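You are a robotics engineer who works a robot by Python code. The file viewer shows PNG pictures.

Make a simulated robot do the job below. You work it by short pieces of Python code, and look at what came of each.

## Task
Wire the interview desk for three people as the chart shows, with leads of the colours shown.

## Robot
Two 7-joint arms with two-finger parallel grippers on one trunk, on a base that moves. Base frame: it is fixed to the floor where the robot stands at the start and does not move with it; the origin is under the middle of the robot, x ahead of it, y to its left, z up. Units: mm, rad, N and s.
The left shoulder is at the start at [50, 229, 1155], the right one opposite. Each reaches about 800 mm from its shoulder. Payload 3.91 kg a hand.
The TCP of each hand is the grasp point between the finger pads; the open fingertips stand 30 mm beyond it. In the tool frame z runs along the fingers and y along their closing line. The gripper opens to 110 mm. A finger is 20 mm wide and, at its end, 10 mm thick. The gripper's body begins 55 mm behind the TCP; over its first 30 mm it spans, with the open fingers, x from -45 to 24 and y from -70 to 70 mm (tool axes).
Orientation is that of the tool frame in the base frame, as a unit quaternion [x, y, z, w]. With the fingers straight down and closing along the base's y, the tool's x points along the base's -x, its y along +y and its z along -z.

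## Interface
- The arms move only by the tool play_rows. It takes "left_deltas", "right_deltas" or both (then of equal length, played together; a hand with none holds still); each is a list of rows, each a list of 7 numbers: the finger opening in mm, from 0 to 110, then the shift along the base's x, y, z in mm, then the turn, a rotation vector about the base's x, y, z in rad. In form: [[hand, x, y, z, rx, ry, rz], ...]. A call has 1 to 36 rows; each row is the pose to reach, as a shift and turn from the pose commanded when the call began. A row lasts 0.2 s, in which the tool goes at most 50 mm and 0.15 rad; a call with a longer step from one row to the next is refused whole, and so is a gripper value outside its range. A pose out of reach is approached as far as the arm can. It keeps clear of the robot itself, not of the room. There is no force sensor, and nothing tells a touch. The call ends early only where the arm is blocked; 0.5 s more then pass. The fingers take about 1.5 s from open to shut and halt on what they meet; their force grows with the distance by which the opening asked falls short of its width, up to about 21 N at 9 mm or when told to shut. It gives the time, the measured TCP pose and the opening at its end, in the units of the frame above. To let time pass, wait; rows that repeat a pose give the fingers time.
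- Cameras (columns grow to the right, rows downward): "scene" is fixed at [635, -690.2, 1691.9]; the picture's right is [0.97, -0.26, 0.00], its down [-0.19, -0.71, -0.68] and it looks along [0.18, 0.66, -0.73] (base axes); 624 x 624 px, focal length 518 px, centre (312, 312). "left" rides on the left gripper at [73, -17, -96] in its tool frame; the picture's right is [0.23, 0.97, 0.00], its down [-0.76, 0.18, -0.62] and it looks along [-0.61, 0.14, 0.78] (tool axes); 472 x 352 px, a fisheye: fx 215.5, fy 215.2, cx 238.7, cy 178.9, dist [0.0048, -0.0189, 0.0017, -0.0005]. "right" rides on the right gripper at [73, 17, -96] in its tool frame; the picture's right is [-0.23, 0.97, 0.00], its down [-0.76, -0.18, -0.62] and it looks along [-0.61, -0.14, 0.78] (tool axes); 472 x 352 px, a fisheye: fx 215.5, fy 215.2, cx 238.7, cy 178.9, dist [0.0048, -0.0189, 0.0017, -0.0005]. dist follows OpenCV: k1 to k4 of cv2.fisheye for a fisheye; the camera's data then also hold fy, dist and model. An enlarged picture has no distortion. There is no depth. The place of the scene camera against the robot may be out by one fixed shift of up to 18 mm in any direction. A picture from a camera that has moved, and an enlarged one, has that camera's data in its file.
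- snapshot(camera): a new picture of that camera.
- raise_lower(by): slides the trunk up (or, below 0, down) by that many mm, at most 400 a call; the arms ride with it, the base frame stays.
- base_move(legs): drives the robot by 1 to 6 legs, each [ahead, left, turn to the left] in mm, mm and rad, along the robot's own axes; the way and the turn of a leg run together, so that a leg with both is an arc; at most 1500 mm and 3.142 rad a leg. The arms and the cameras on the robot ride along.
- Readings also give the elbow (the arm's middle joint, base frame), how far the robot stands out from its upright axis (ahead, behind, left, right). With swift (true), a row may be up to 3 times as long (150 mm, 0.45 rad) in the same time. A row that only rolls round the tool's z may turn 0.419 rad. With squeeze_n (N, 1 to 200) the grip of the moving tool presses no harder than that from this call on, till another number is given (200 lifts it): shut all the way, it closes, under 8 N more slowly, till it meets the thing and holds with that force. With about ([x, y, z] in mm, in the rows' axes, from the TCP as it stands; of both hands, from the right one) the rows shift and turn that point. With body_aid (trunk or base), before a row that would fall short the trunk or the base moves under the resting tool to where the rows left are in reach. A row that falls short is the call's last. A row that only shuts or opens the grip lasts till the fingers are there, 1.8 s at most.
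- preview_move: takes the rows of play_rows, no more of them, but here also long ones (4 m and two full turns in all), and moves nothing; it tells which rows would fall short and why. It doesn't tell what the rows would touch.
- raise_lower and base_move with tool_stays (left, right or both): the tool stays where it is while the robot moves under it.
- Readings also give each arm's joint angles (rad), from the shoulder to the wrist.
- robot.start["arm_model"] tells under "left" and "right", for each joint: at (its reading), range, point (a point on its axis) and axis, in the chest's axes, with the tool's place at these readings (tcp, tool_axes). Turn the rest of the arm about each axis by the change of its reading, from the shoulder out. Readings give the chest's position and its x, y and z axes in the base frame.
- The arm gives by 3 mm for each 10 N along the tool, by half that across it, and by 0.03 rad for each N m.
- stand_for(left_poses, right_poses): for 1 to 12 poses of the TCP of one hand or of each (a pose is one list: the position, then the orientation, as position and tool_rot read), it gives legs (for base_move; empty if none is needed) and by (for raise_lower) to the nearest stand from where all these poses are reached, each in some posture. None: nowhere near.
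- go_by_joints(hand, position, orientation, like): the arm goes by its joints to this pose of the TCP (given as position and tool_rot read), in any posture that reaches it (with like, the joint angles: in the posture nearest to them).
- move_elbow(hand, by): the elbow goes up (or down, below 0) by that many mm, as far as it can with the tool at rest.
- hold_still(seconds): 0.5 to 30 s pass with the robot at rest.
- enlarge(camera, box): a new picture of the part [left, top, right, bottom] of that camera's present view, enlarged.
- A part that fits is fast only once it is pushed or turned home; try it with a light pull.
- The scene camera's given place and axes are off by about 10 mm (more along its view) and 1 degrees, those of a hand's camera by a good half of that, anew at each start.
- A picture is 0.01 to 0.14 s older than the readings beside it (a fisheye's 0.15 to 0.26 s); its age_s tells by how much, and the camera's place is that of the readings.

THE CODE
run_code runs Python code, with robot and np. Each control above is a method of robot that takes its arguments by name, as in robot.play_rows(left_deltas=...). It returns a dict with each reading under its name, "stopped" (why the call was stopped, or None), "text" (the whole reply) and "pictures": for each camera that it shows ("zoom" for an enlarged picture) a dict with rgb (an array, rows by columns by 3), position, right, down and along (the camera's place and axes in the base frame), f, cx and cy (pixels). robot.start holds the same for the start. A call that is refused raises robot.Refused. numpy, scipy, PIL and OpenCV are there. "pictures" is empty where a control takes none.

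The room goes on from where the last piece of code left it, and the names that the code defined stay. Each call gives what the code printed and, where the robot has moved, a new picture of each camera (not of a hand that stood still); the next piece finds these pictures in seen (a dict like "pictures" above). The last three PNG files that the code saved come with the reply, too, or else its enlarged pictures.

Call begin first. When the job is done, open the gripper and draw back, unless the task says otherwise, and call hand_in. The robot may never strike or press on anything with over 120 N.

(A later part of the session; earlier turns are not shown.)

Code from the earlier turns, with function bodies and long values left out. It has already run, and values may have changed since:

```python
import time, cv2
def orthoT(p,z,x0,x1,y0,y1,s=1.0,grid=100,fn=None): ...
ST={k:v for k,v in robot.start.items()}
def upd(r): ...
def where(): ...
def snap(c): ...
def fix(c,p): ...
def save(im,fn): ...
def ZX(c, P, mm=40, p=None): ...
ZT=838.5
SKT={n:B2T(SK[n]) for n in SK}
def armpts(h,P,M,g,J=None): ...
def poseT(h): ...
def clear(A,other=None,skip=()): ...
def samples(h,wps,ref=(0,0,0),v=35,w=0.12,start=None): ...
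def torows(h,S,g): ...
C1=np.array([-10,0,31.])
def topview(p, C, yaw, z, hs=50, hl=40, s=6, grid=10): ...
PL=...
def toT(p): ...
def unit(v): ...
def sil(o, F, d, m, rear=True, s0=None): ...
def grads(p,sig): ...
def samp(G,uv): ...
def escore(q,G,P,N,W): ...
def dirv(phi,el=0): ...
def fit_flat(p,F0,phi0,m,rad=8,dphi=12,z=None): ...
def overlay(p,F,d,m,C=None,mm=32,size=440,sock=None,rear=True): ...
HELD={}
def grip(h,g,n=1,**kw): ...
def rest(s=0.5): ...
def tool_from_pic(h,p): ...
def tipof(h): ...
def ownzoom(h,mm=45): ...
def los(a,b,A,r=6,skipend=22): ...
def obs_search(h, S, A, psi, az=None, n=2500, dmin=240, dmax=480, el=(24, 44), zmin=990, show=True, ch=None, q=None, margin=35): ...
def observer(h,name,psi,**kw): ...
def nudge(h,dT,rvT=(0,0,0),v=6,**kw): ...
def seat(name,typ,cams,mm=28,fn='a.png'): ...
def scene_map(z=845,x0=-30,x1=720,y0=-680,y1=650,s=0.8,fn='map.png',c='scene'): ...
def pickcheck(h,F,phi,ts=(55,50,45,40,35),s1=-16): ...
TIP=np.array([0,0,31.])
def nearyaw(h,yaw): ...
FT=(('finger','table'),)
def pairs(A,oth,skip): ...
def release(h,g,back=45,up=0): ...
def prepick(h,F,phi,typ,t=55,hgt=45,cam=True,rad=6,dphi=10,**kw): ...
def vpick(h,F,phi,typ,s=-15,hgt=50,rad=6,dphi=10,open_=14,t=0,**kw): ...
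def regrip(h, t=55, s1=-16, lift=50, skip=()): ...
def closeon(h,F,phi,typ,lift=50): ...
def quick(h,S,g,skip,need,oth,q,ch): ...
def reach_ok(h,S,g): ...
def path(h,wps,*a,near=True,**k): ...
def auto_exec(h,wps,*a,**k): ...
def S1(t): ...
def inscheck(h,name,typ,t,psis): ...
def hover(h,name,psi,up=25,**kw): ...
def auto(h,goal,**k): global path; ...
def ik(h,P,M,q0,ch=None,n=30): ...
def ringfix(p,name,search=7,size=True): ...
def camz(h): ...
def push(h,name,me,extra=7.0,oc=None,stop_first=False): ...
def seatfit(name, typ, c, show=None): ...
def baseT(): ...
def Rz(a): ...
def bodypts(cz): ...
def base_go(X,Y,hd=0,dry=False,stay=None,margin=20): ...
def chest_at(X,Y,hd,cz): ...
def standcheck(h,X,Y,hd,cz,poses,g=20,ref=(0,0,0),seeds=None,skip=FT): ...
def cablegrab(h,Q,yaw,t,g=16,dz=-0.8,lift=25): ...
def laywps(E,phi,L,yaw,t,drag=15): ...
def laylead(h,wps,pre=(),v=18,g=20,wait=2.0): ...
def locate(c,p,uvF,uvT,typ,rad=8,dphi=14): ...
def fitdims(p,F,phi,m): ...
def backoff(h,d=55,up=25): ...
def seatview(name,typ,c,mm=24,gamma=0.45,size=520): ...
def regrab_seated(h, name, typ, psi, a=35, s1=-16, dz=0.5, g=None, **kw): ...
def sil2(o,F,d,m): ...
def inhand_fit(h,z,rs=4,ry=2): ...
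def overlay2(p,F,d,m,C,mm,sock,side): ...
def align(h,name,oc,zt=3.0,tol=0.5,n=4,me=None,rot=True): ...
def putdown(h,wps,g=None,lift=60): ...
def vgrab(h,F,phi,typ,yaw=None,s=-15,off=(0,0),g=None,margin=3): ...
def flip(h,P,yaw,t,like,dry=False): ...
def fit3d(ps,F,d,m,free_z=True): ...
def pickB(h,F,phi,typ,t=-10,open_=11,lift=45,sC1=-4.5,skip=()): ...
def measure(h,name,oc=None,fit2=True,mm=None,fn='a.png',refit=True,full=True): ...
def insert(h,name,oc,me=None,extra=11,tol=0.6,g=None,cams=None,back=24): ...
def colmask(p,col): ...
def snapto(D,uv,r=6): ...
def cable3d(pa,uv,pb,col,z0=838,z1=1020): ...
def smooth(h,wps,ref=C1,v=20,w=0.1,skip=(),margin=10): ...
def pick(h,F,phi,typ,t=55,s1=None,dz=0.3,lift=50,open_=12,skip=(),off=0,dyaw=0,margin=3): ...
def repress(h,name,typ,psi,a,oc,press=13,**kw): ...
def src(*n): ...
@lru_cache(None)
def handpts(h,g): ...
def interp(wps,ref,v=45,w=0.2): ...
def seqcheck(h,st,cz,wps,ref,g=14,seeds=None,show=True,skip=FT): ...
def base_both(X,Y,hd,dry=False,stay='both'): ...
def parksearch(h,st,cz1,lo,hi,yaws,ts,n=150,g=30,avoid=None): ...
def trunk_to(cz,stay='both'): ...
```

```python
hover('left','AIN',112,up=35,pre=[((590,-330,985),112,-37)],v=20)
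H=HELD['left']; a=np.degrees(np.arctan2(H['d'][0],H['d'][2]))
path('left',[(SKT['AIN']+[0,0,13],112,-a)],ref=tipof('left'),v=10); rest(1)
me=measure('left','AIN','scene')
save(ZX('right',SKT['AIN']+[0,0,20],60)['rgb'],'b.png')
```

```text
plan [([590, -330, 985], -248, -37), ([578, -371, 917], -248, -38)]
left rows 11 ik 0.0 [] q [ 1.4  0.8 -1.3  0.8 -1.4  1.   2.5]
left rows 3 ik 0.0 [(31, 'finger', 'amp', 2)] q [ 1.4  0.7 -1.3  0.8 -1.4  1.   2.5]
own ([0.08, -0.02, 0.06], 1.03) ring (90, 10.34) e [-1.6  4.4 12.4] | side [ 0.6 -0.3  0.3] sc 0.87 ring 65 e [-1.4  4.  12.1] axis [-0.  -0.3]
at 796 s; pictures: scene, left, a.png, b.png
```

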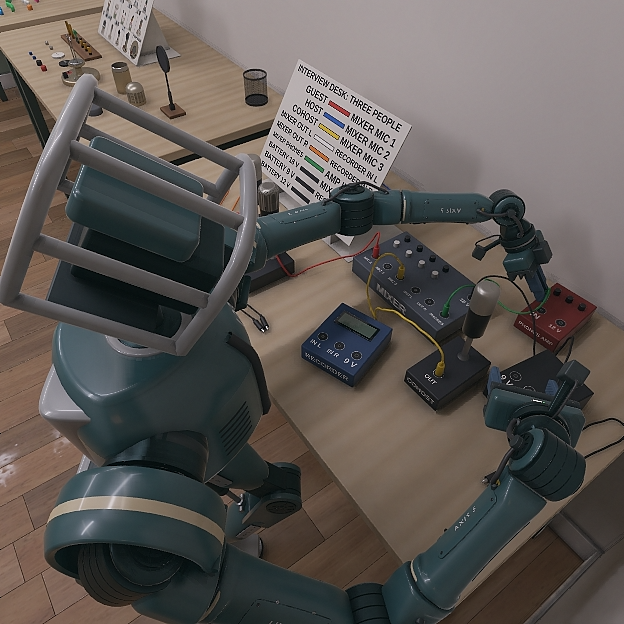

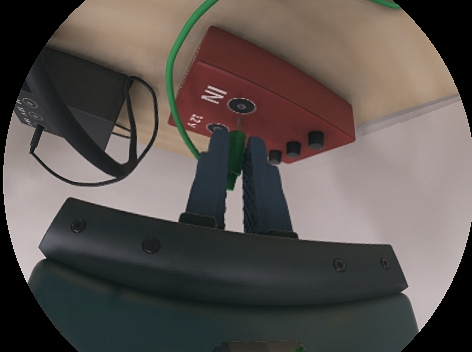

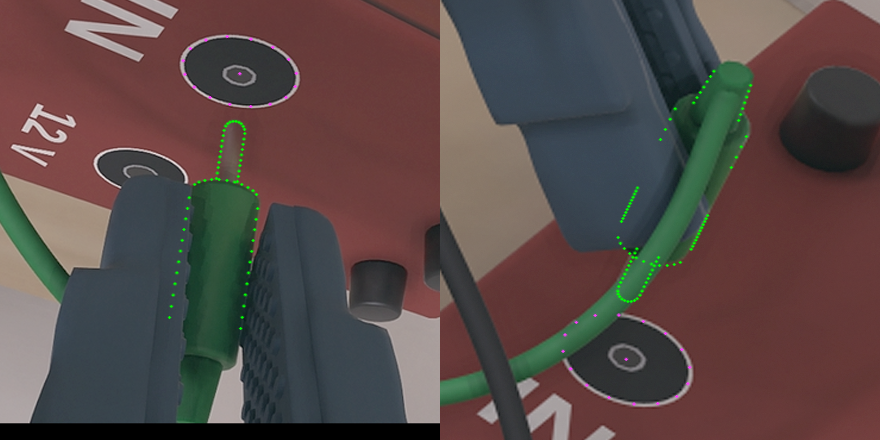

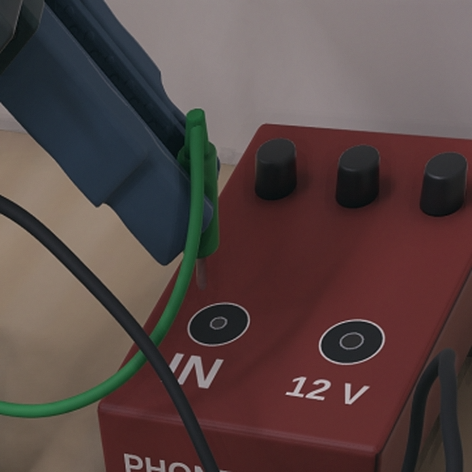

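```python
me=measure('left','AIN','right',fn='b.png')
me=align('left','AIN','right',me=me,tol=0.5)
```

```text
own ([-0.06, 0.03, -0.07], 1.04) ring (90, 10.33) e [-1.4  4.  12.2] | side [-0.8  0.8 -0.2] sc 0.95 ring 90 e [-1.7  4.6 12.6] axis [-0.4  0.3]
own None ring (85, 10.36) e [ 1.4 -1.2  2.5] | side [-0.2  0.2 -0.3] sc 0.99 ring 57 e [ 1.3 -1.   2.6] axis [-0.4  0.2]
own None ring (85, 10.51) e [-1.  -0.6  3.5] | side [ 0.1 -0.  -0.4] sc 1.04 ring 62 e [-1.  -0.7  3.5] axis [-0.4  0.2]
own None ring (85, 10.4) e [-0.5  0.1  2.4] | side [ 0.   0.1 -0.1] sc 1.08 ring 62 e [-0.5  0.1  2.4] axis [-0.4  0.3]
at 799 s; pictures: scene, left, b.png, a.png
```

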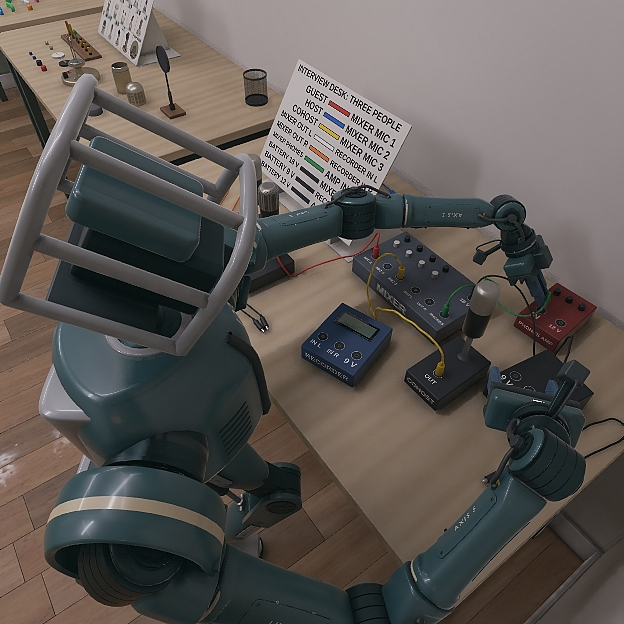

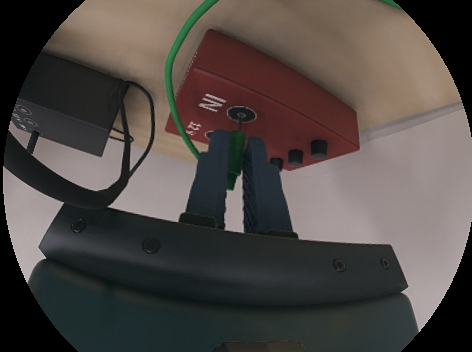

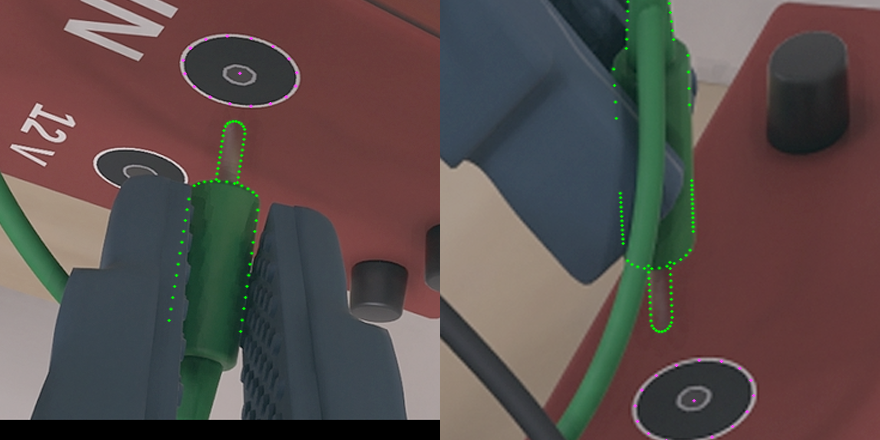

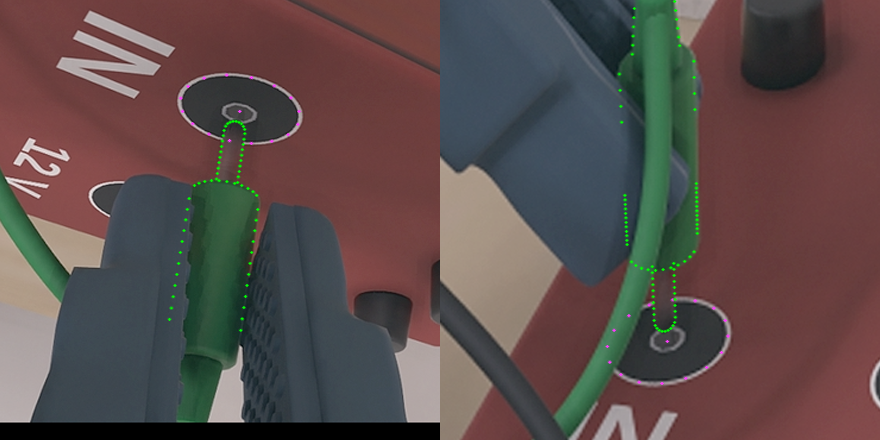

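```python
insert('left','AIN','right',me=me,extra=11,tol=0.6,cams=['left','right','scene'])
```

```text
own None ring (84, 10.35) e [ 0.  -0.  -4.1] axis [-0.5 -0.1]
need 16.1 cmd/travel [(9.4, 6.5), (19.1, 11.2), (21.1, 11.6), (23.1, 16.4), (25.1, 15.1), (27.1, 15.1)]
left elev 30 ring (55, np.float64(10.51))
right elev 35 ring (73, np.float64(10.21))
scene elev 42 ring (72, np.float64(10.2))
at 811 s; pictures: scene, left, a.png, b.png
```

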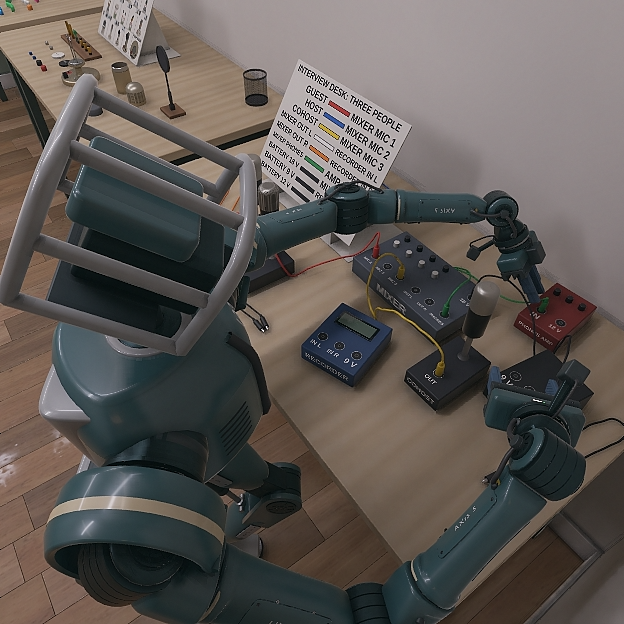

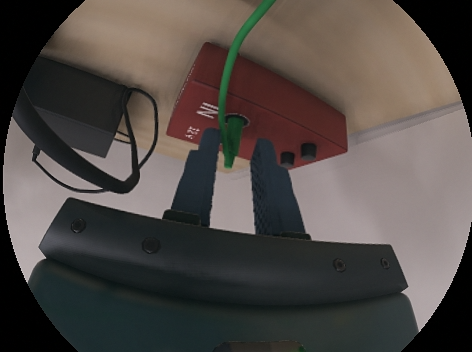

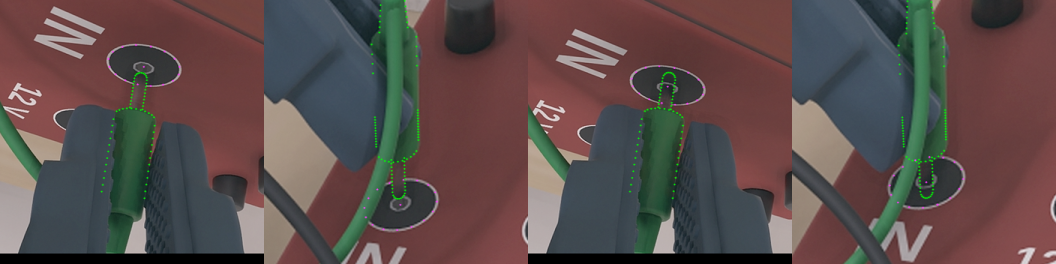

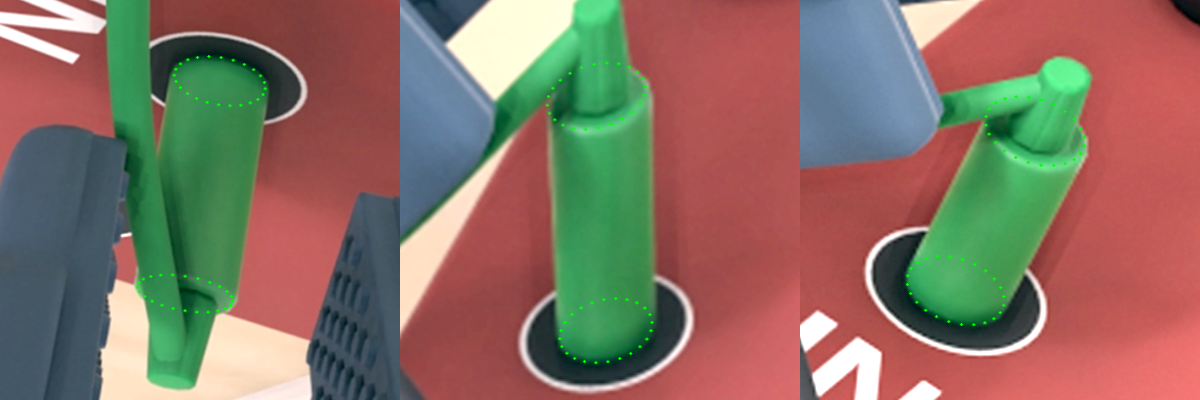

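```python
backoff('left',35,50)
path('left',[((540,-270,1120),100,-25)],v=25); rest()
save(ZX('scene',np.array([480,-380,900.]),260)['rgb'],'a.png'); where()
```

```text
left rows 5 ik 0.0 [(39, 'finger', 'amp', 0)] q [ 1.5  0.9 -1.3  0.9 -1.4  1.1  2.6]
left rows 5 ik 0.1 [] q [ 1.8  0.8 -1.4  0.7 -1.4  1.6  2.3]
left T [ 541.8 -273.2 1118.6] z [ 0.08 -0.42 -0.91] x [-0.16  0.89 -0.43] g 21.7 elb [ 273.  -69. 1187.] q [ 1.77  0.74 -1.27  0.65 -1.5   1.65  2.35]
right T [ 230.2 -534.5 1081.1] z [ 0.7   0.54 -0.47] x [0.38 0.29 0.88] g 70.1 elb [-120. -629.  962.] q [ 0.94  0.13 -0.44  1.62 -1.94  1.43 -0.42]
base T [-212. -236.] hd -37.1 chest z 1131.9 t 813.9
at 814 s; pictures: scene, left, a.png
```

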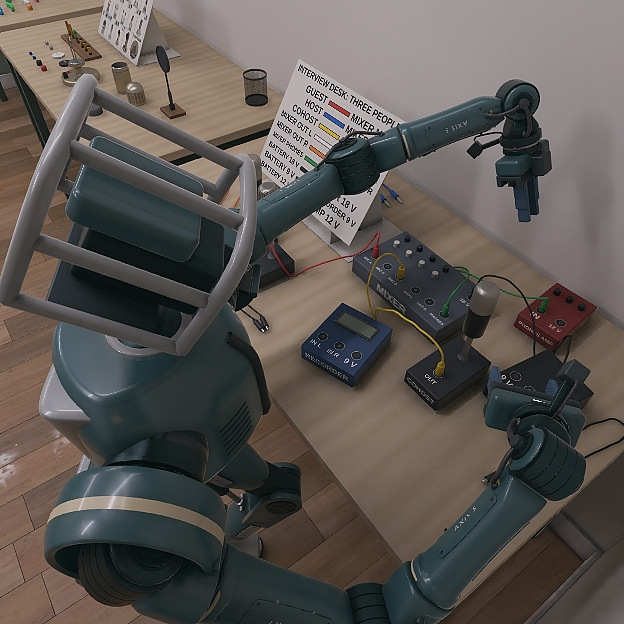

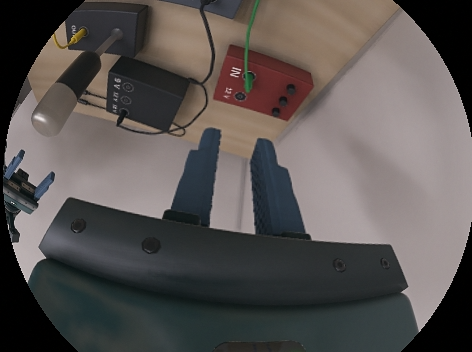

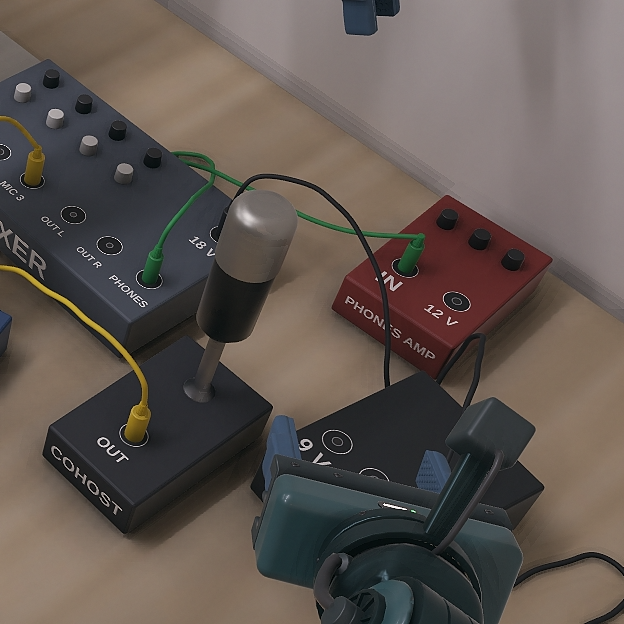

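```python
path('left',[((400,-190,1170),60,0),((290,-130,1170),0,25)],g=30,v=35)
trunk_to(1250)
base_both(-285,-120,0); where()
scene_map()
```

```text
left rows 17 ik 0.5 [] q [ 2.5  1.4 -1.8  2.2 -1.5  2.   1.3]
left 0.4 [ 2.06  1.59 -1.66  2.38 -1.73  1.79  1.37] (47.211264507268965, 'upper', 'hostmic')
right 0.2 [ 0.8   0.3  -0.69  1.59 -1.83  1.09 -0.57] (74.64917860131197, 'upper', 'wallR')
left 0.1 [ 1.86  0.14 -1.69  1.29 -1.68  1.4   1.17] (121.25096595881999, 'upper', 'hostmic') [  63.  134. 1335.]
right 0.2 [ 0.14  1.09  0.08  1.63 -1.34  0.96 -0.8 ] (86.57638229561576, 'upper', 'wallR') [-196. -624. 1112.]
(53.68870978169048, 'trunk', 'table')
base [-283.9 -118.9   -0.4]
left T [ 289.4 -128.7 1171.4] z [ 0.42  0.   -0.91] x [ 0.91 -0.    0.42] g 29.6 elb [  57.  127. 1363.] q [ 1.96  0.13 -1.84  1.29 -1.54  1.3   1.17]
right T [ 230.6 -535.4 1081.8] z [ 0.7   0.54 -0.47] x [0.37 0.29 0.88] g 70.1 elb [-166. -568. 1039.] q [ 0.24  0.75  0.32  1.64 -1.68  1.3  -0.77]
base T [-284. -119.] hd -0.4 chest z 1250.7 t 826.9
at 827 s; pictures: scene, left, map.png
```

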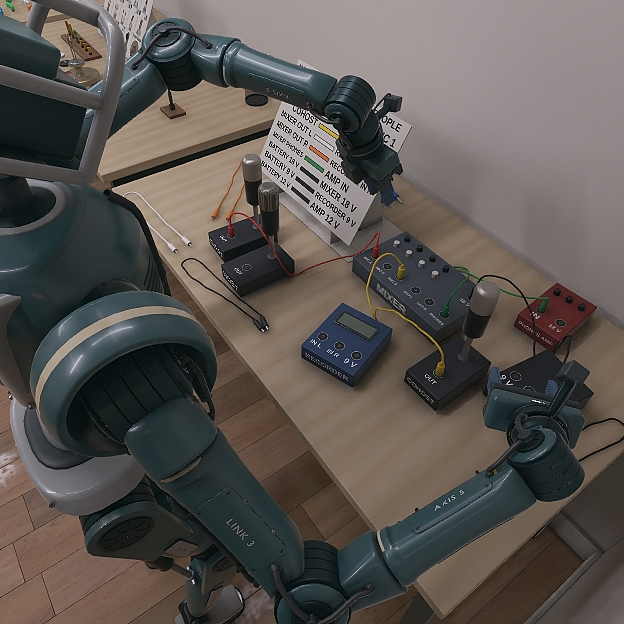

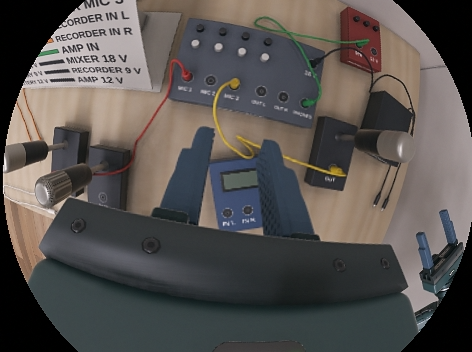

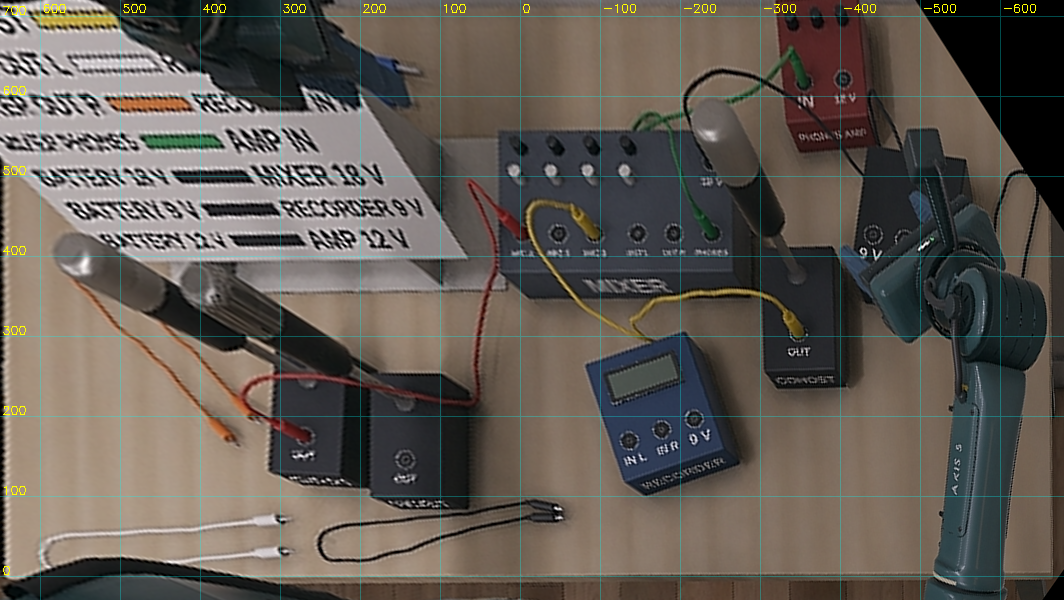

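```python
Fc=np.array([220,-565,844.45]); phc=175
path('right',[((225,-560,1000),10,20),((235,-566,ZT+55),-5,0)],g=44,ref=TIP,v=25); rest()
z=ZX('right',Fc+[10,-15,0],60); Fc,phc,s_=fit_flat(z,Fc,phc,PL['dc'],rad=14,dphi=15); print(Fc,phc,s_)
save(overlay(z,Fc,dirv(phc),PL['dc'],mm=60),'a.png'); where()
Q=Fc-15*dirv(phc); Q[2]=ZT+1.5
seqcheck('right',baseT(),1250,[(Q,-5,0),((150,-540,ZT+6),-45,0),((110,-470,ZT+6),-85,0),((125,-385,ZT+2),-105,0)],TIP,seeds=[ST['right_joint angles']])
for ph in(60,75,90):
    Qp=np.array([125,-385,ZT]); print(ph); pickcheck('right',Qp+16*dirv(ph),ph,(52,))
    seqcheck('right',baseT(),1250,[(Qp+[0,0,60],ph,52),(Qp,ph,52),(Qp+[0,0,130],ph,45),((200,-480,1040),-10,0),((230,-480,1050),-110,-30)],C1,seeds=[ST['right_joint angles']])
```

```text
right rows 13 ik 0.2 [] q [ 0.9  0.9 -0.9  1.1 -2.   1.5  0.2]
[ 213.29 -559.48  844.45] 169.89781539710225 1.26
left T [ 289.2 -128.  1171.4] z [ 0.42  0.01 -0.91] x [ 0.91 -0.    0.42] g 29.6 elb [  57.  127. 1363.] q [ 1.96  0.13 -1.84  1.3  -1.54  1.3   1.17]
right T [ 235.4 -567.2  924. ] z [-0. -0. -1.] x [ 1.   -0.09 -0.  ] g 44.2 elb [ -62. -547. 1085.] q [ 0.72  0.72 -0.39  1.14 -2.35  1.72  0.07]
base T [-284. -119.] hd -0.4 chest z 1250.6 t 831.0
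right (np.float64(-283.8712487453648), np.float64(-118.92335403841919), np.float64(-0.4010704565915734)) 1250 (np.float64(0.2), np.float64(0.86), (57, 'body', 'cobase'), array([ 0.8,  0.8, -0.8,  1.1, -2.1,  1.5,  0.2]), array([ 0.6,  0.9, -1. ,  1.8, -2.1,  1.5,  2.6]))
60
52 [(26, 'body', 'table'), (62, 'wrist', 'table'), (86, 'finger', 'cobase')]
right (np.float64(-283.8712487453648), np.float64(-118.92335403841919), np.float64(-0.4010704565915734)) 1250 (np.float64(0.3), np.float64(0.9), (26, 'body', 'table'), array([-0.2,  0.6,  0.2,  1.9, -1.7,  1.3, -1. ]), array([ 1.3,  1.2, -1.3,  1.4, -1.2,  1.4,  2.1]))
75
52 [(26, 'body', 'table'), (62, 'wrist', 'table'), (79, 'body', 'cobase')]
right (np.float64(-283.8712487453648), np.float64(-118.92335403841919), np.float64(-0.4010704565915734)) 1250 (np.float64(0.3), np.float64(0.89), (26, 'body', 'table'), array([-0. ,  0.7,  0. ,  1.7, -1.5,  1.4, -1.3]), array([ 1.3,  1.2, -1.3,  1.4, -1.2,  1.3,  2.1]))
90
52 [(26, 'body', 'table'), (61, 'body', 'cobase'), (62, 'wrist', 'table')]
right (np.float64(-283.8712487453648), np.float64(-118.92335403841919), np.float64(-0.4010704565915734)) 1250 (np.float64(0.2), np.float64(0.88), (26, 'body', 'table'), array([ 0.2,  0.8, -0.2,  1.6, -1.4,  1.5, -1.5]), array([ 1.4,  1.2, -1.3,  1.4, -1.2,  1.3,  2.1]))
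at 831 s; pictures: scene, right, a.png
```

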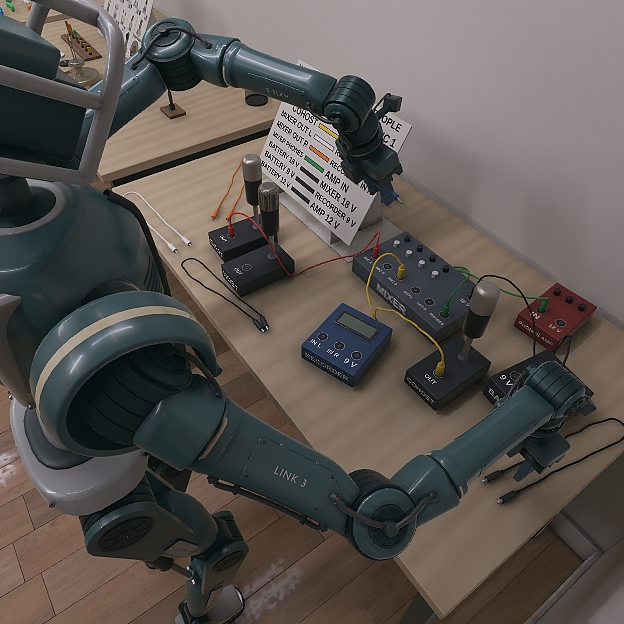

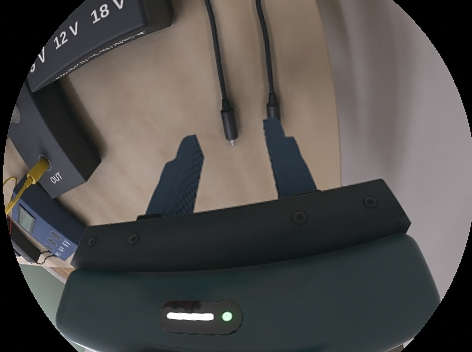

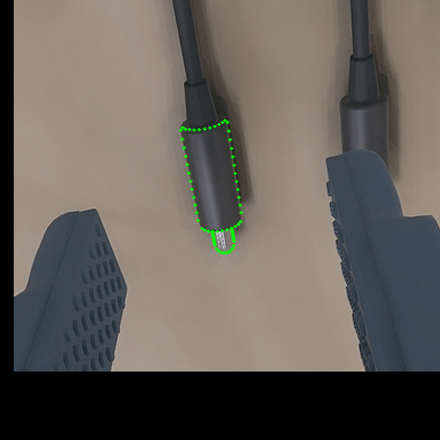

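```python
Q=Fc-14*dirv(phc)
path('right',[((Q[0],Q[1],ZT+30),phc-180,0),((Q[0],Q[1],ZT+1.5),phc-180,0)],g=25,ref=TIP,v=10,skip=FT,margin=3)
grip('right',0,2); print(ST['right_grip_width'])
HELD['right']=dict(typ='dc',F=np.array([-14.,0,31-4.45]),d=np.array([-1.,0,0]))
path('right',[((Q[0],Q[1],ZT+6),phc-180,0),((140,-548,ZT+6),-25,0),((90,-505,ZT+6),-60,0),((80,-450,ZT+6),-90,0),((100,-395,ZT+5),-108,0)],ref=TIP,v=12,w=0.08,skip=FT,margin=3); rest(1)
where()
```

```text
right rows 6 ik 0.3 [] q [ 0.8  0.8 -0.8  1.1 -2.1  1.4  0.3]
11.0
right rows 31 ik 0.3 [] q [ 0.6  1.  -1.   1.9 -2.1  1.5  2.7]
left T [ 289.2 -128.1 1171.4] z [ 0.42  0.01 -0.91] x [ 0.91 -0.    0.42] g 29.6 elb [  54.  127. 1363.] q [ 1.96  0.13 -1.84  1.29 -1.54  1.3   1.17]
right T [ 101.8 -393.7  874.9] z [ 0.   -0.01 -1.  ] x [-0.31 -0.95  0.01] g 11.0 elb [-155. -544. 1019.] q [ 0.26  0.7  -0.46  1.91 -2.39  1.78  2.46]
base T [-284. -119.] hd -0.4 chest z 1248.4 t 841.5
at 842 s; pictures: scene, right
```

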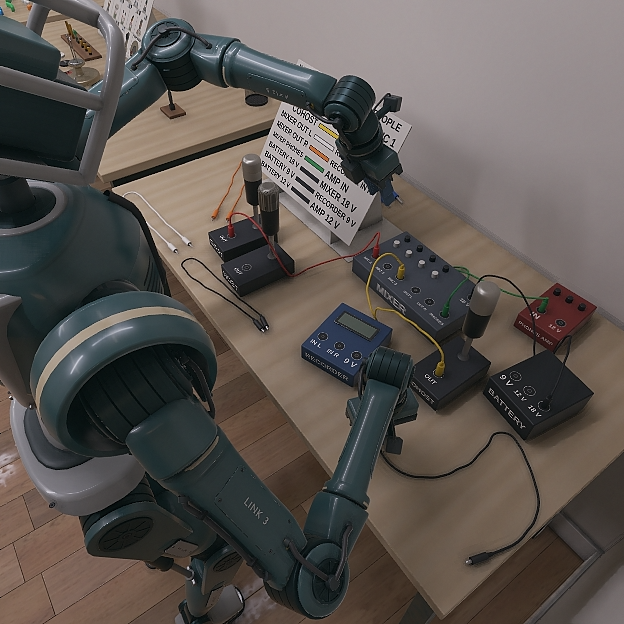

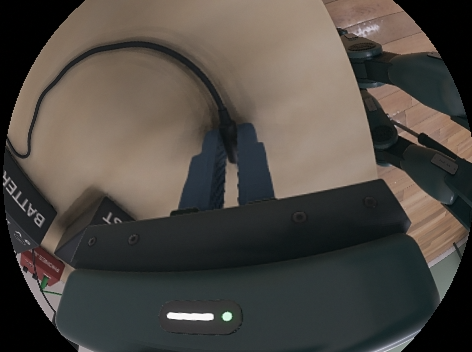

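```python
Fc,phc=putdown('right',[((102,-392,ZT+1.5),-108,0)],g=30,lift=55)
scene_map(x0=-30,x1=500,y0=-700,y1=-200,s=1.4)
```

```text
right rows 1 ik 0.0 [] q [ 0.3  0.7 -0.5  1.9 -2.4  1.7  2.5]
lies at [  97.9 -376.2  844.4] 100.1 1.23
at 845 s; pictures: scene, right, c.png, map.png
```

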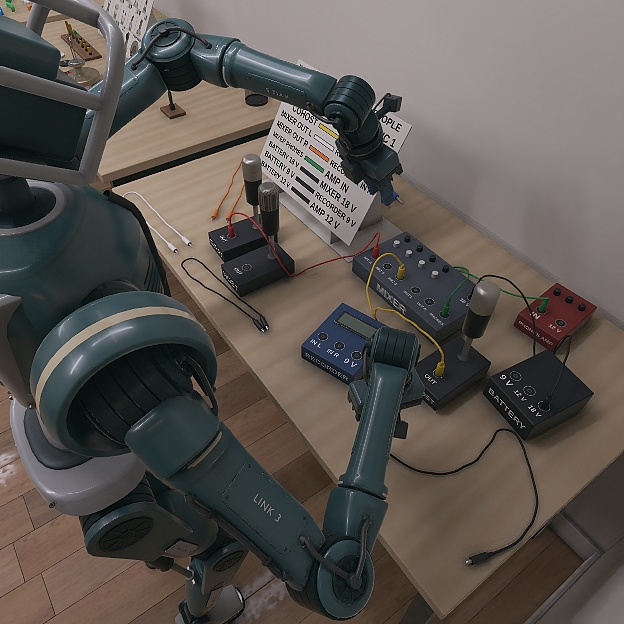

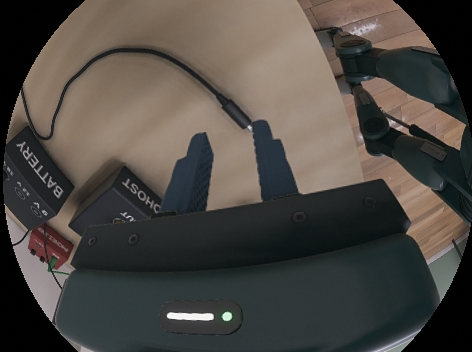

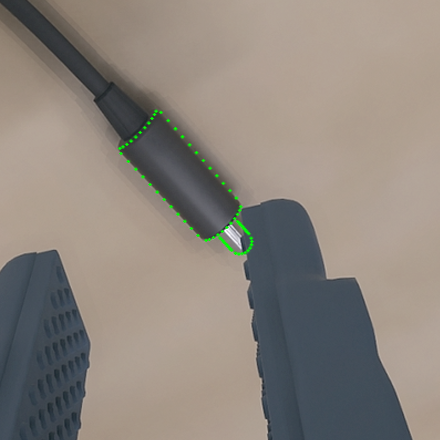

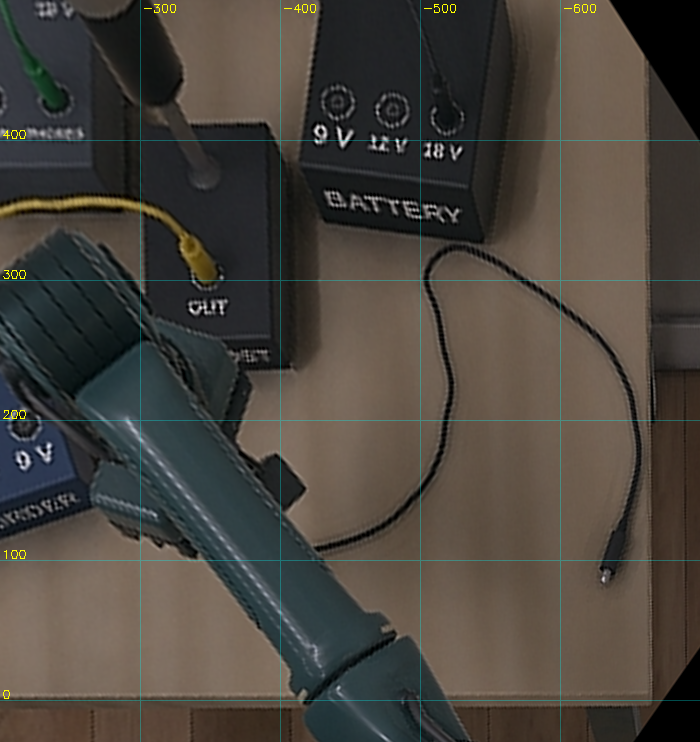

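```python
path('right',[((130,-430,1000),-60,0),((130,-440,990),20,25)],g=34,v=30)
Fc,phc=prepick('right',Fc,phc,'dc',t=52,hgt=50); where()
```

```text
right rows 21 ik 0.3 [] q [ 1.   1.4 -1.3  2.2 -2.   1.   0.5]
plan [([100, -390, 888], 100, 52)]
right rows 13 ik 0.1 [] q [ 0.5  1.1 -0.8  1.5 -1.   1.3 -1.7]
plug [  98.6 -374.5  844.4] 96.4 1.11
52 [(26, 'body', 'table'), (62, 'wrist', 'table'), (74, 'body', 'cobase')]
left T [ 288.8 -128.1 1171.1] z [ 0.42  0.01 -0.91] x [ 0.91 -0.    0.42] g 29.6 elb [  54.  127. 1363.] q [ 1.96  0.13 -1.84  1.3  -1.54  1.3   1.17]
right T [ 101.9 -408.5  917.4] z [-0.14  0.78 -0.61] x [-0.11  0.6   0.79] g 33.8 elb [-150. -620. 1124.] q [ 0.49  1.1  -0.81  1.51 -1.03  1.33 -1.72]
base T [-284. -119.] hd -0.4 chest z 1248.6 t 853.6
at 854 s; pictures: scene, right, a.png
```

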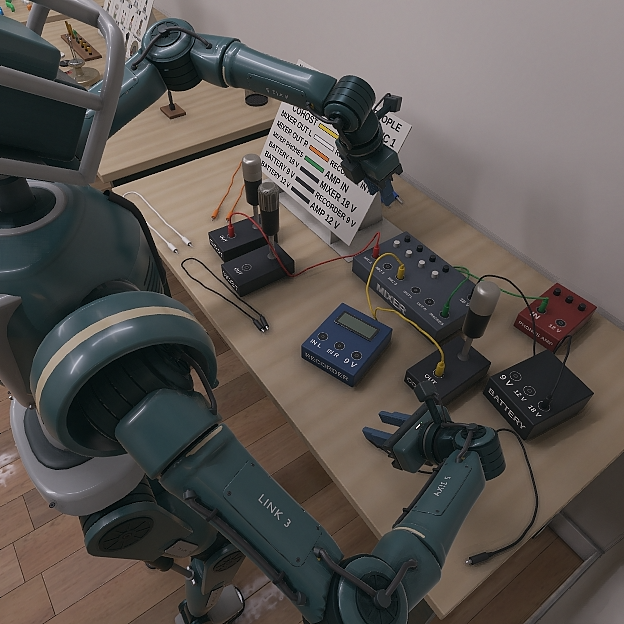

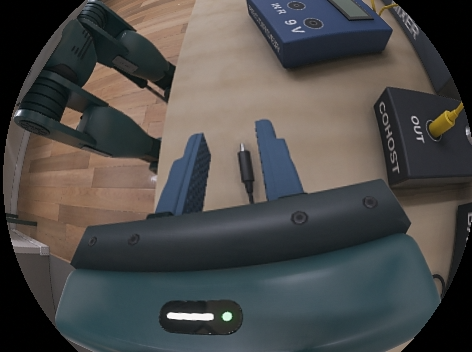

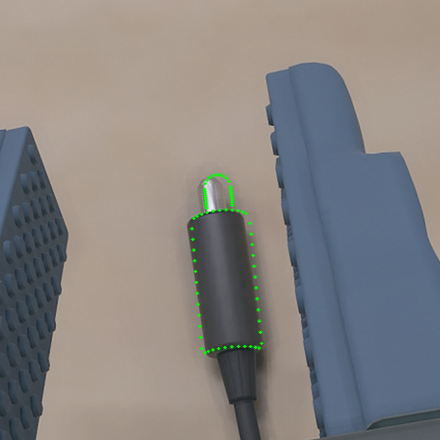

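```python
pick('right',Fc+[-1,0,0],99,'dc',t=52,lift=60); where()
```

```text
right rows 4 ik 0.0 [] q [ 0.5  1.1 -0.8  1.4 -1.   1.3 -1.8]
correct [ 1.  -0.3] score 1.25
fit [  99.4 -374.7  844.4] 99.9 1.12
width 10.6 10.6 refit ([0.1, -0.03, -0.17], 1.63) F [ 3.4  0.3 42.6] d [ 0.61 -0.    0.79]
left T [ 288.9 -128.1 1171.1] z [ 0.42  0.01 -0.91] x [ 0.91 -0.    0.42] g 29.6 elb [  54.  127. 1363.] q [ 1.96  0.13 -1.84  1.3  -1.54  1.3   1.17]
right T [ 104.2 -410.4  927.9] z [-0.12  0.78 -0.62] x [-0.1   0.61  0.79] g 10.6 elb [-155. -624. 1124.] q [ 0.48  1.13 -0.79  1.55 -1.02  1.31 -1.69]
base T [-284. -119.] hd -0.4 chest z 1248.6 t 860.6
at 861 s; pictures: scene, right, b.png
```

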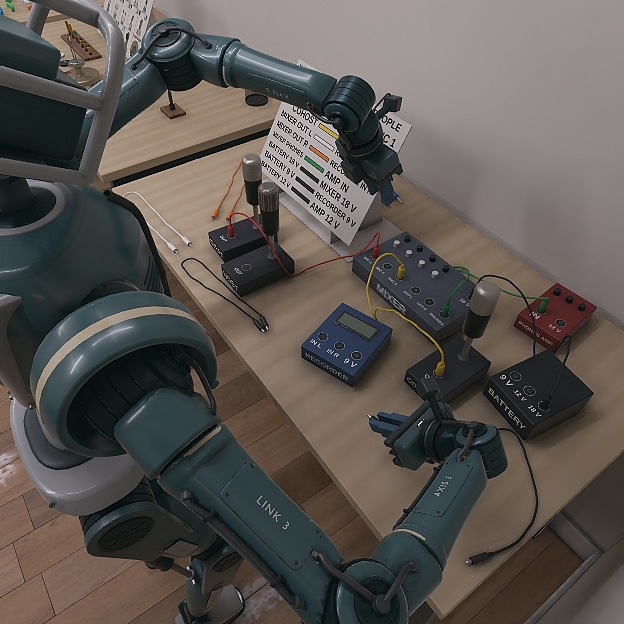

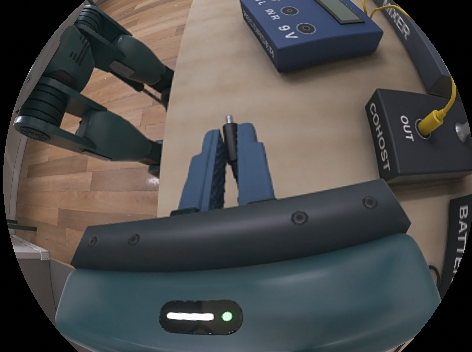

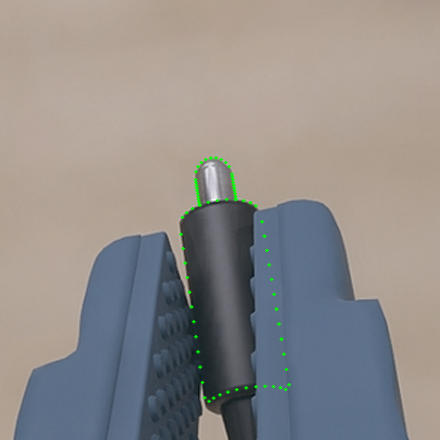

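```python
wps=[((130,-370,1000),85,45),((160,-390,1090),20,15),((190,-420,1110),-50,-5),((220,-450,1100),-105,-30)]
path('right',wps,ref=C1,v=22,w=0.1,margin=15); rest(1); where()
for st in[(-210,-340,35),(-205,-300,38),(-205,-380,35)]:
  for psi in(-115,-125):
    seqcheck('right',st,1130,[((220,-450,1100),-105,-30),((400,-520,1090),-110,-35),((560,-460,1010),psi,-38),(SKT['A12']+[0,0,10],psi,-38)],C1,seeds=[ST['right_joint angles']],skip=FT+(('finger','amp'),))
```

```text
right rows 43 ik 0.1 [] q [ 1.7  1.2 -1.6  1.5 -1.1  1.4  2.1]
left T [ 288.9 -128.3 1171.1] z [ 0.42  0.01 -0.91] x [ 0.91 -0.    0.42] g 29.6 elb [  61.  128. 1362.] q [ 1.95  0.13 -1.84  1.3  -1.56  1.29  1.18]
right T [ 213.7 -475.1 1122.3] z [ 0.13  0.49 -0.86] x [-0.22 -0.84 -0.51] g 10.8 elb [ -99. -629. 1230.] q [ 1.31  1.17 -1.12  1.48 -1.24  1.48  2.12]
base T [-284. -119.] hd -0.4 chest z 1257.2 t 871.7
right (-210, -340, 35) 1130 (np.float64(2.1), np.float64(1.0), (-67, 'upper', 'wallR'), array([ 1.1,  2.1, -0.6,  2.3, -0.8,  1.3,  2.8]), array([-1.2,  2.2,  0.2,  0.9,  0.1,  0.8,  1.7]))
right (-210, -340, 35) 1130 (np.float64(0.3), np.float64(0.97), (-67, 'upper', 'wallR'), array([ 1.1,  2.1, -0.6,  2.3, -0.8,  1.3,  2.8]), array([-1.1,  2.1,  0.4,  1.1, -0.3,  0.6,  2.1]))
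right (-205, -300, 38) 1130 (np.float64(0.1), np.float64(0.86), (-24, 'upper', 'wallR'), array([ 1.3,  2.3, -0.8,  2.3, -0.8,  1.4,  2.6]), array([ 0.7,  1.1, -0.3,  1. , -1.5,  1.3,  2.2]))
right (-205, -300, 38) 1130 (np.float64(0.2), np.float64(0.86), (-24, 'upper', 'wallR'), array([ 1.3,  2.3, -0.8,  2.3, -0.8,  1.4,  2.6]), array([ 0.6,  1.2, -0.4,  1.1, -1.5,  1.1,  2.5]))
right (-205, -380, 35) 1130 (np.float64(1.4), np.float64(1.0), (-76, 'upper', 'wallR'), array([ 0.8,  2.3, -0.4,  2.3, -0.7,  1. ,  2.8]), array([-1.2,  2.3,  0.3,  1. ,  0.1,  0.7,  1.8]))
right (-205, -380, 35) 1130 (np.float64(0.2), np.float64(0.97), (-76, 'upper', 'wallR'), array([ 0.8,  2.3, -0.4,  2.3, -0.7,  1. ,  2.8]), array([-1.1,  2.2,  0.3,  1.1, -0.2,  0.5,  2.1]))
at 872 s; pictures: scene, right
```

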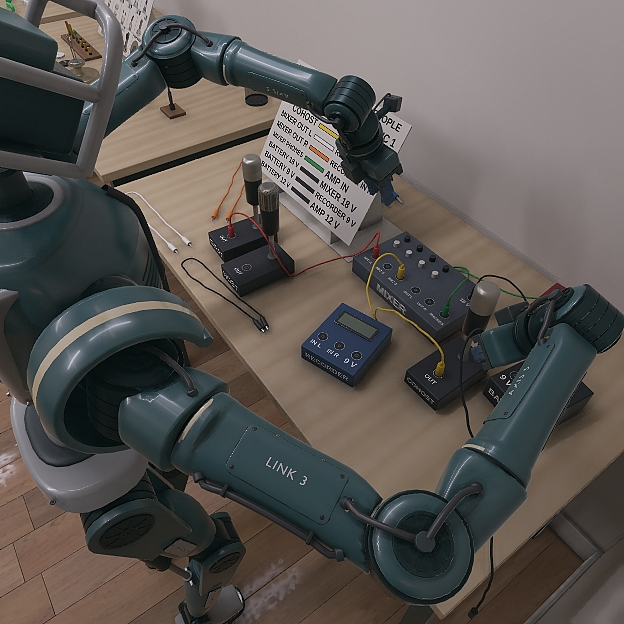

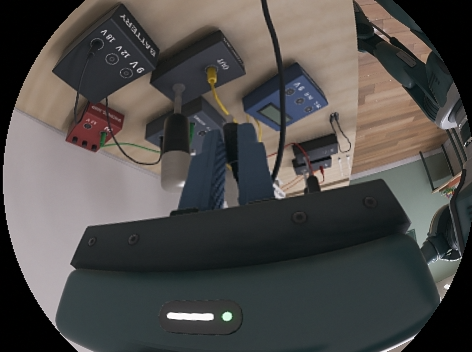

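```python
path('right',[((220,-430,1230),-100,-30),((215,-400,1340),-95,-35)],ref=C1,v=12,w=0.1,margin=15); rest(2); where()
save(ZX('scene',np.array([130,-600,860.]),220)['rgb'],'a.png')
```

```text
right rows 22 ik 0.0 [] q [ 2.1  0.9 -1.6  1.1 -0.8  1.8  2.1]
left T [ 288.9 -128.3 1171.1] z [ 0.42  0.01 -0.91] x [ 0.91 -0.    0.42] g 29.6 elb [  56.  130. 1363.] q [ 1.95  0.13 -1.84  1.3  -1.55  1.29  1.17]
right T [ 213.5 -425.3 1361. ] z [ 0.05  0.56 -0.82] x [-0.07 -0.82 -0.57] g 10.8 elb [ -30. -571. 1336.] q [ 1.91  0.85 -1.19  1.09 -1.06  1.94  2.22]
base T [-284. -119.] hd -0.4 chest z 1254.8 t 882.3
at 882 s; pictures: scene, right, a.png
```

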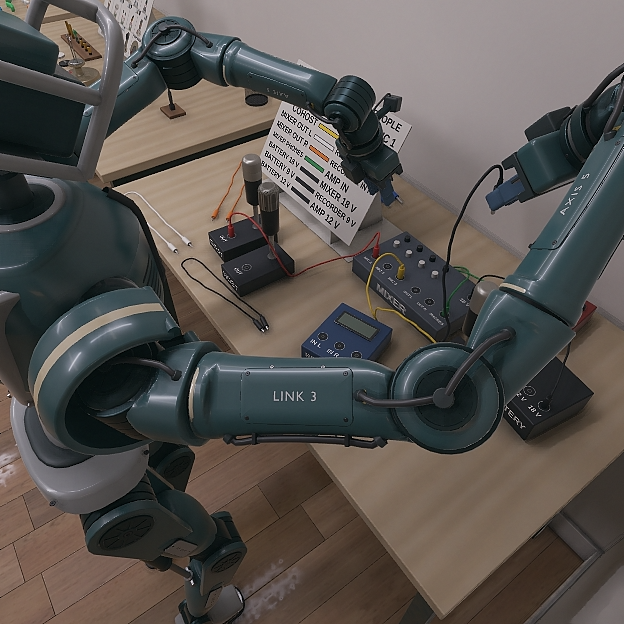

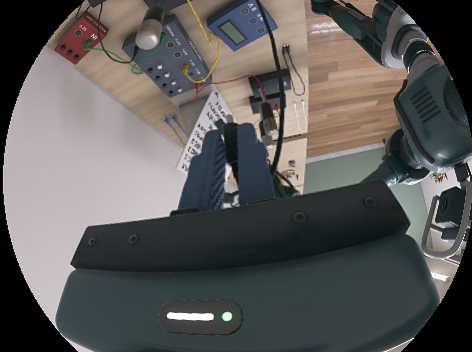

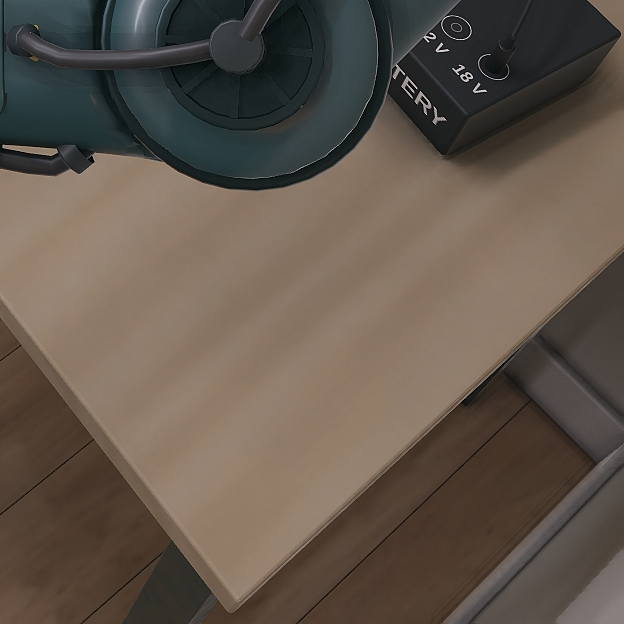

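```python
p=fix('left',snap('left')); save(cv2.resize(p['rgb'],None,fx=2,fy=2),'a.png')
save(orthoT(p,845,-30,420,-700,-200,1.4),'b.png')
```

```text
at 882 s; pictures: a.png, b.png
```

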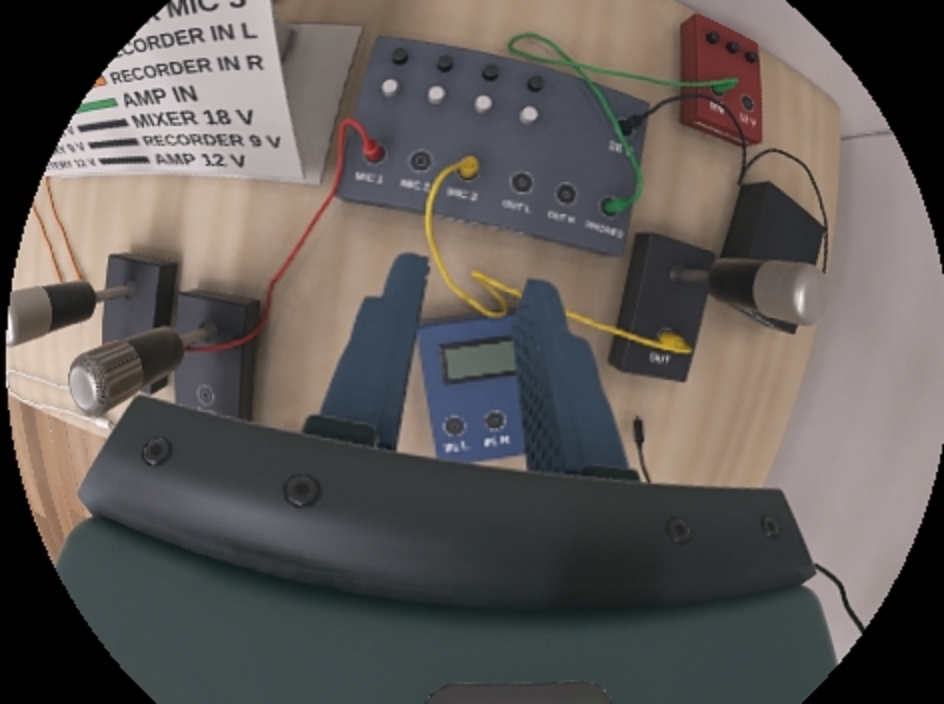

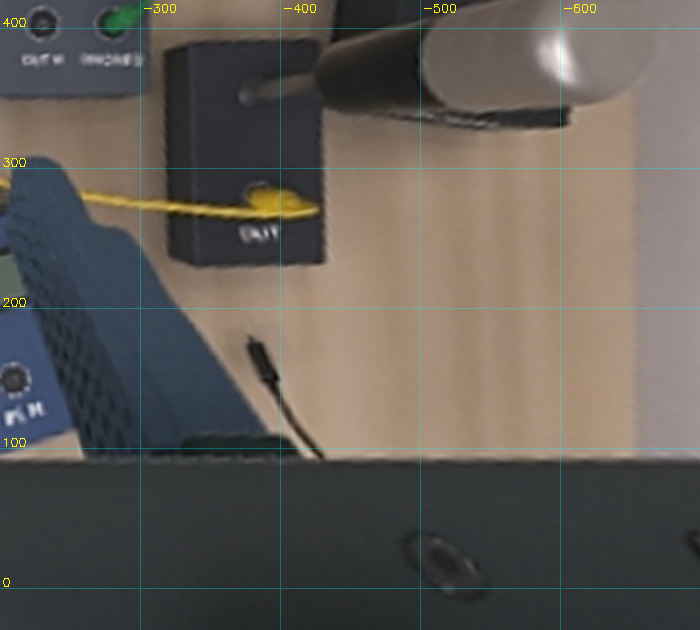

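```python
path('right',[((275,-470,1270),-100,-35)],ref=C1,v=12,w=0.1,margin=15)
base_both(-250,-170,15,dry=True)
x=seqcheck('right',(-250,-170,15),1255,[((275,-470,1270),-100,-35),((400,-510,1150),-108,-35)],C1,seeds=[ST['right_joint angles']])
x=seqcheck('right',(-205,-280,37),1255,[((400,-510,1150),-108,-35),((401,-510,1150),-108,-35)],C1,seeds=[ST['right_joint angles']])
for psi in(-112,-120,-128):
    seqcheck('right',(-205,-280,37),1130,[((400,-510,1150),-108,-35),((560,-460,1010),psi,-38),(SKT['A12']+[0,0,10],psi,-38)],C1,seeds=[ST['right_joint angles']],skip=FT+(('finger','amp'),))
```

```text
right rows 10 ik 0.2 [] q [ 2.   0.8 -1.6  0.8 -0.9  1.8  1.9]
left 0.0 [ 1.88 -0.03 -1.7   1.26 -1.61  1.31  1.06] (239.42540869987238, 'fore', 'hostmic') [  31.  113. 1347.]
right 0.2 [ 2.    1.4  -1.45  1.4  -1.02  1.8   2.23] (72.27152245941534, 'upper', 'wallR') [  -1. -653. 1287.]
(117.10769327837056, 'trunk', 'table')
right (-250, -170, 15) 1255 (np.float64(0.1), np.float64(0.9), (74, 'upper', 'wallR'), array([ 1.8,  1.4, -1.2,  1.4, -1.1,  1.8,  2.3]), array([ 1.6,  1.2, -1.4,  0.9, -1.1,  1.6,  1.9]))
right (-205, -280, 37) 1255 (np.float64(0.0), np.float64(0.73), (1, 'upper', 'wallR'), array([ 1.3,  2. , -1.2,  1.7, -1. ,  1.3,  2.2]), array([ 1.2,  2. , -1.2,  1.6, -0.9,  1.3,  2.2]))
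right (-205, -280, 37) 1130 (np.float64(0.1), np.float64(0.89), (23, 'upper', 'wallR'), array([ 1.6,  1.7, -0.9,  1.5, -1.2,  1.8,  2.5]), array([ 1.2,  1.3, -1.2,  0.8, -1.1,  1.1,  2. ]))
right (-205, -280, 37) 1130 (np.float64(0.1), np.float64(0.89), (23, 'upper', 'wallR'), array([ 1.6,  1.7, -0.9,  1.5, -1.2,  1.8,  2.5]), array([ 1.2,  1.3, -1.3,  1. , -1.1,  1. ,  2.2]))
right (-205, -280, 37) 1130 (np.float64(0.1), np.float64(0.89), (23, 'upper', 'wallR'), array([ 1.6,  1.7, -0.9,  1.5, -1.2,  1.8,  2.5]), array([ 1.2,  1.4, -1.3,  1.1, -1.2,  0.9,  2.5]))
at 885 s; pictures: scene, right
```

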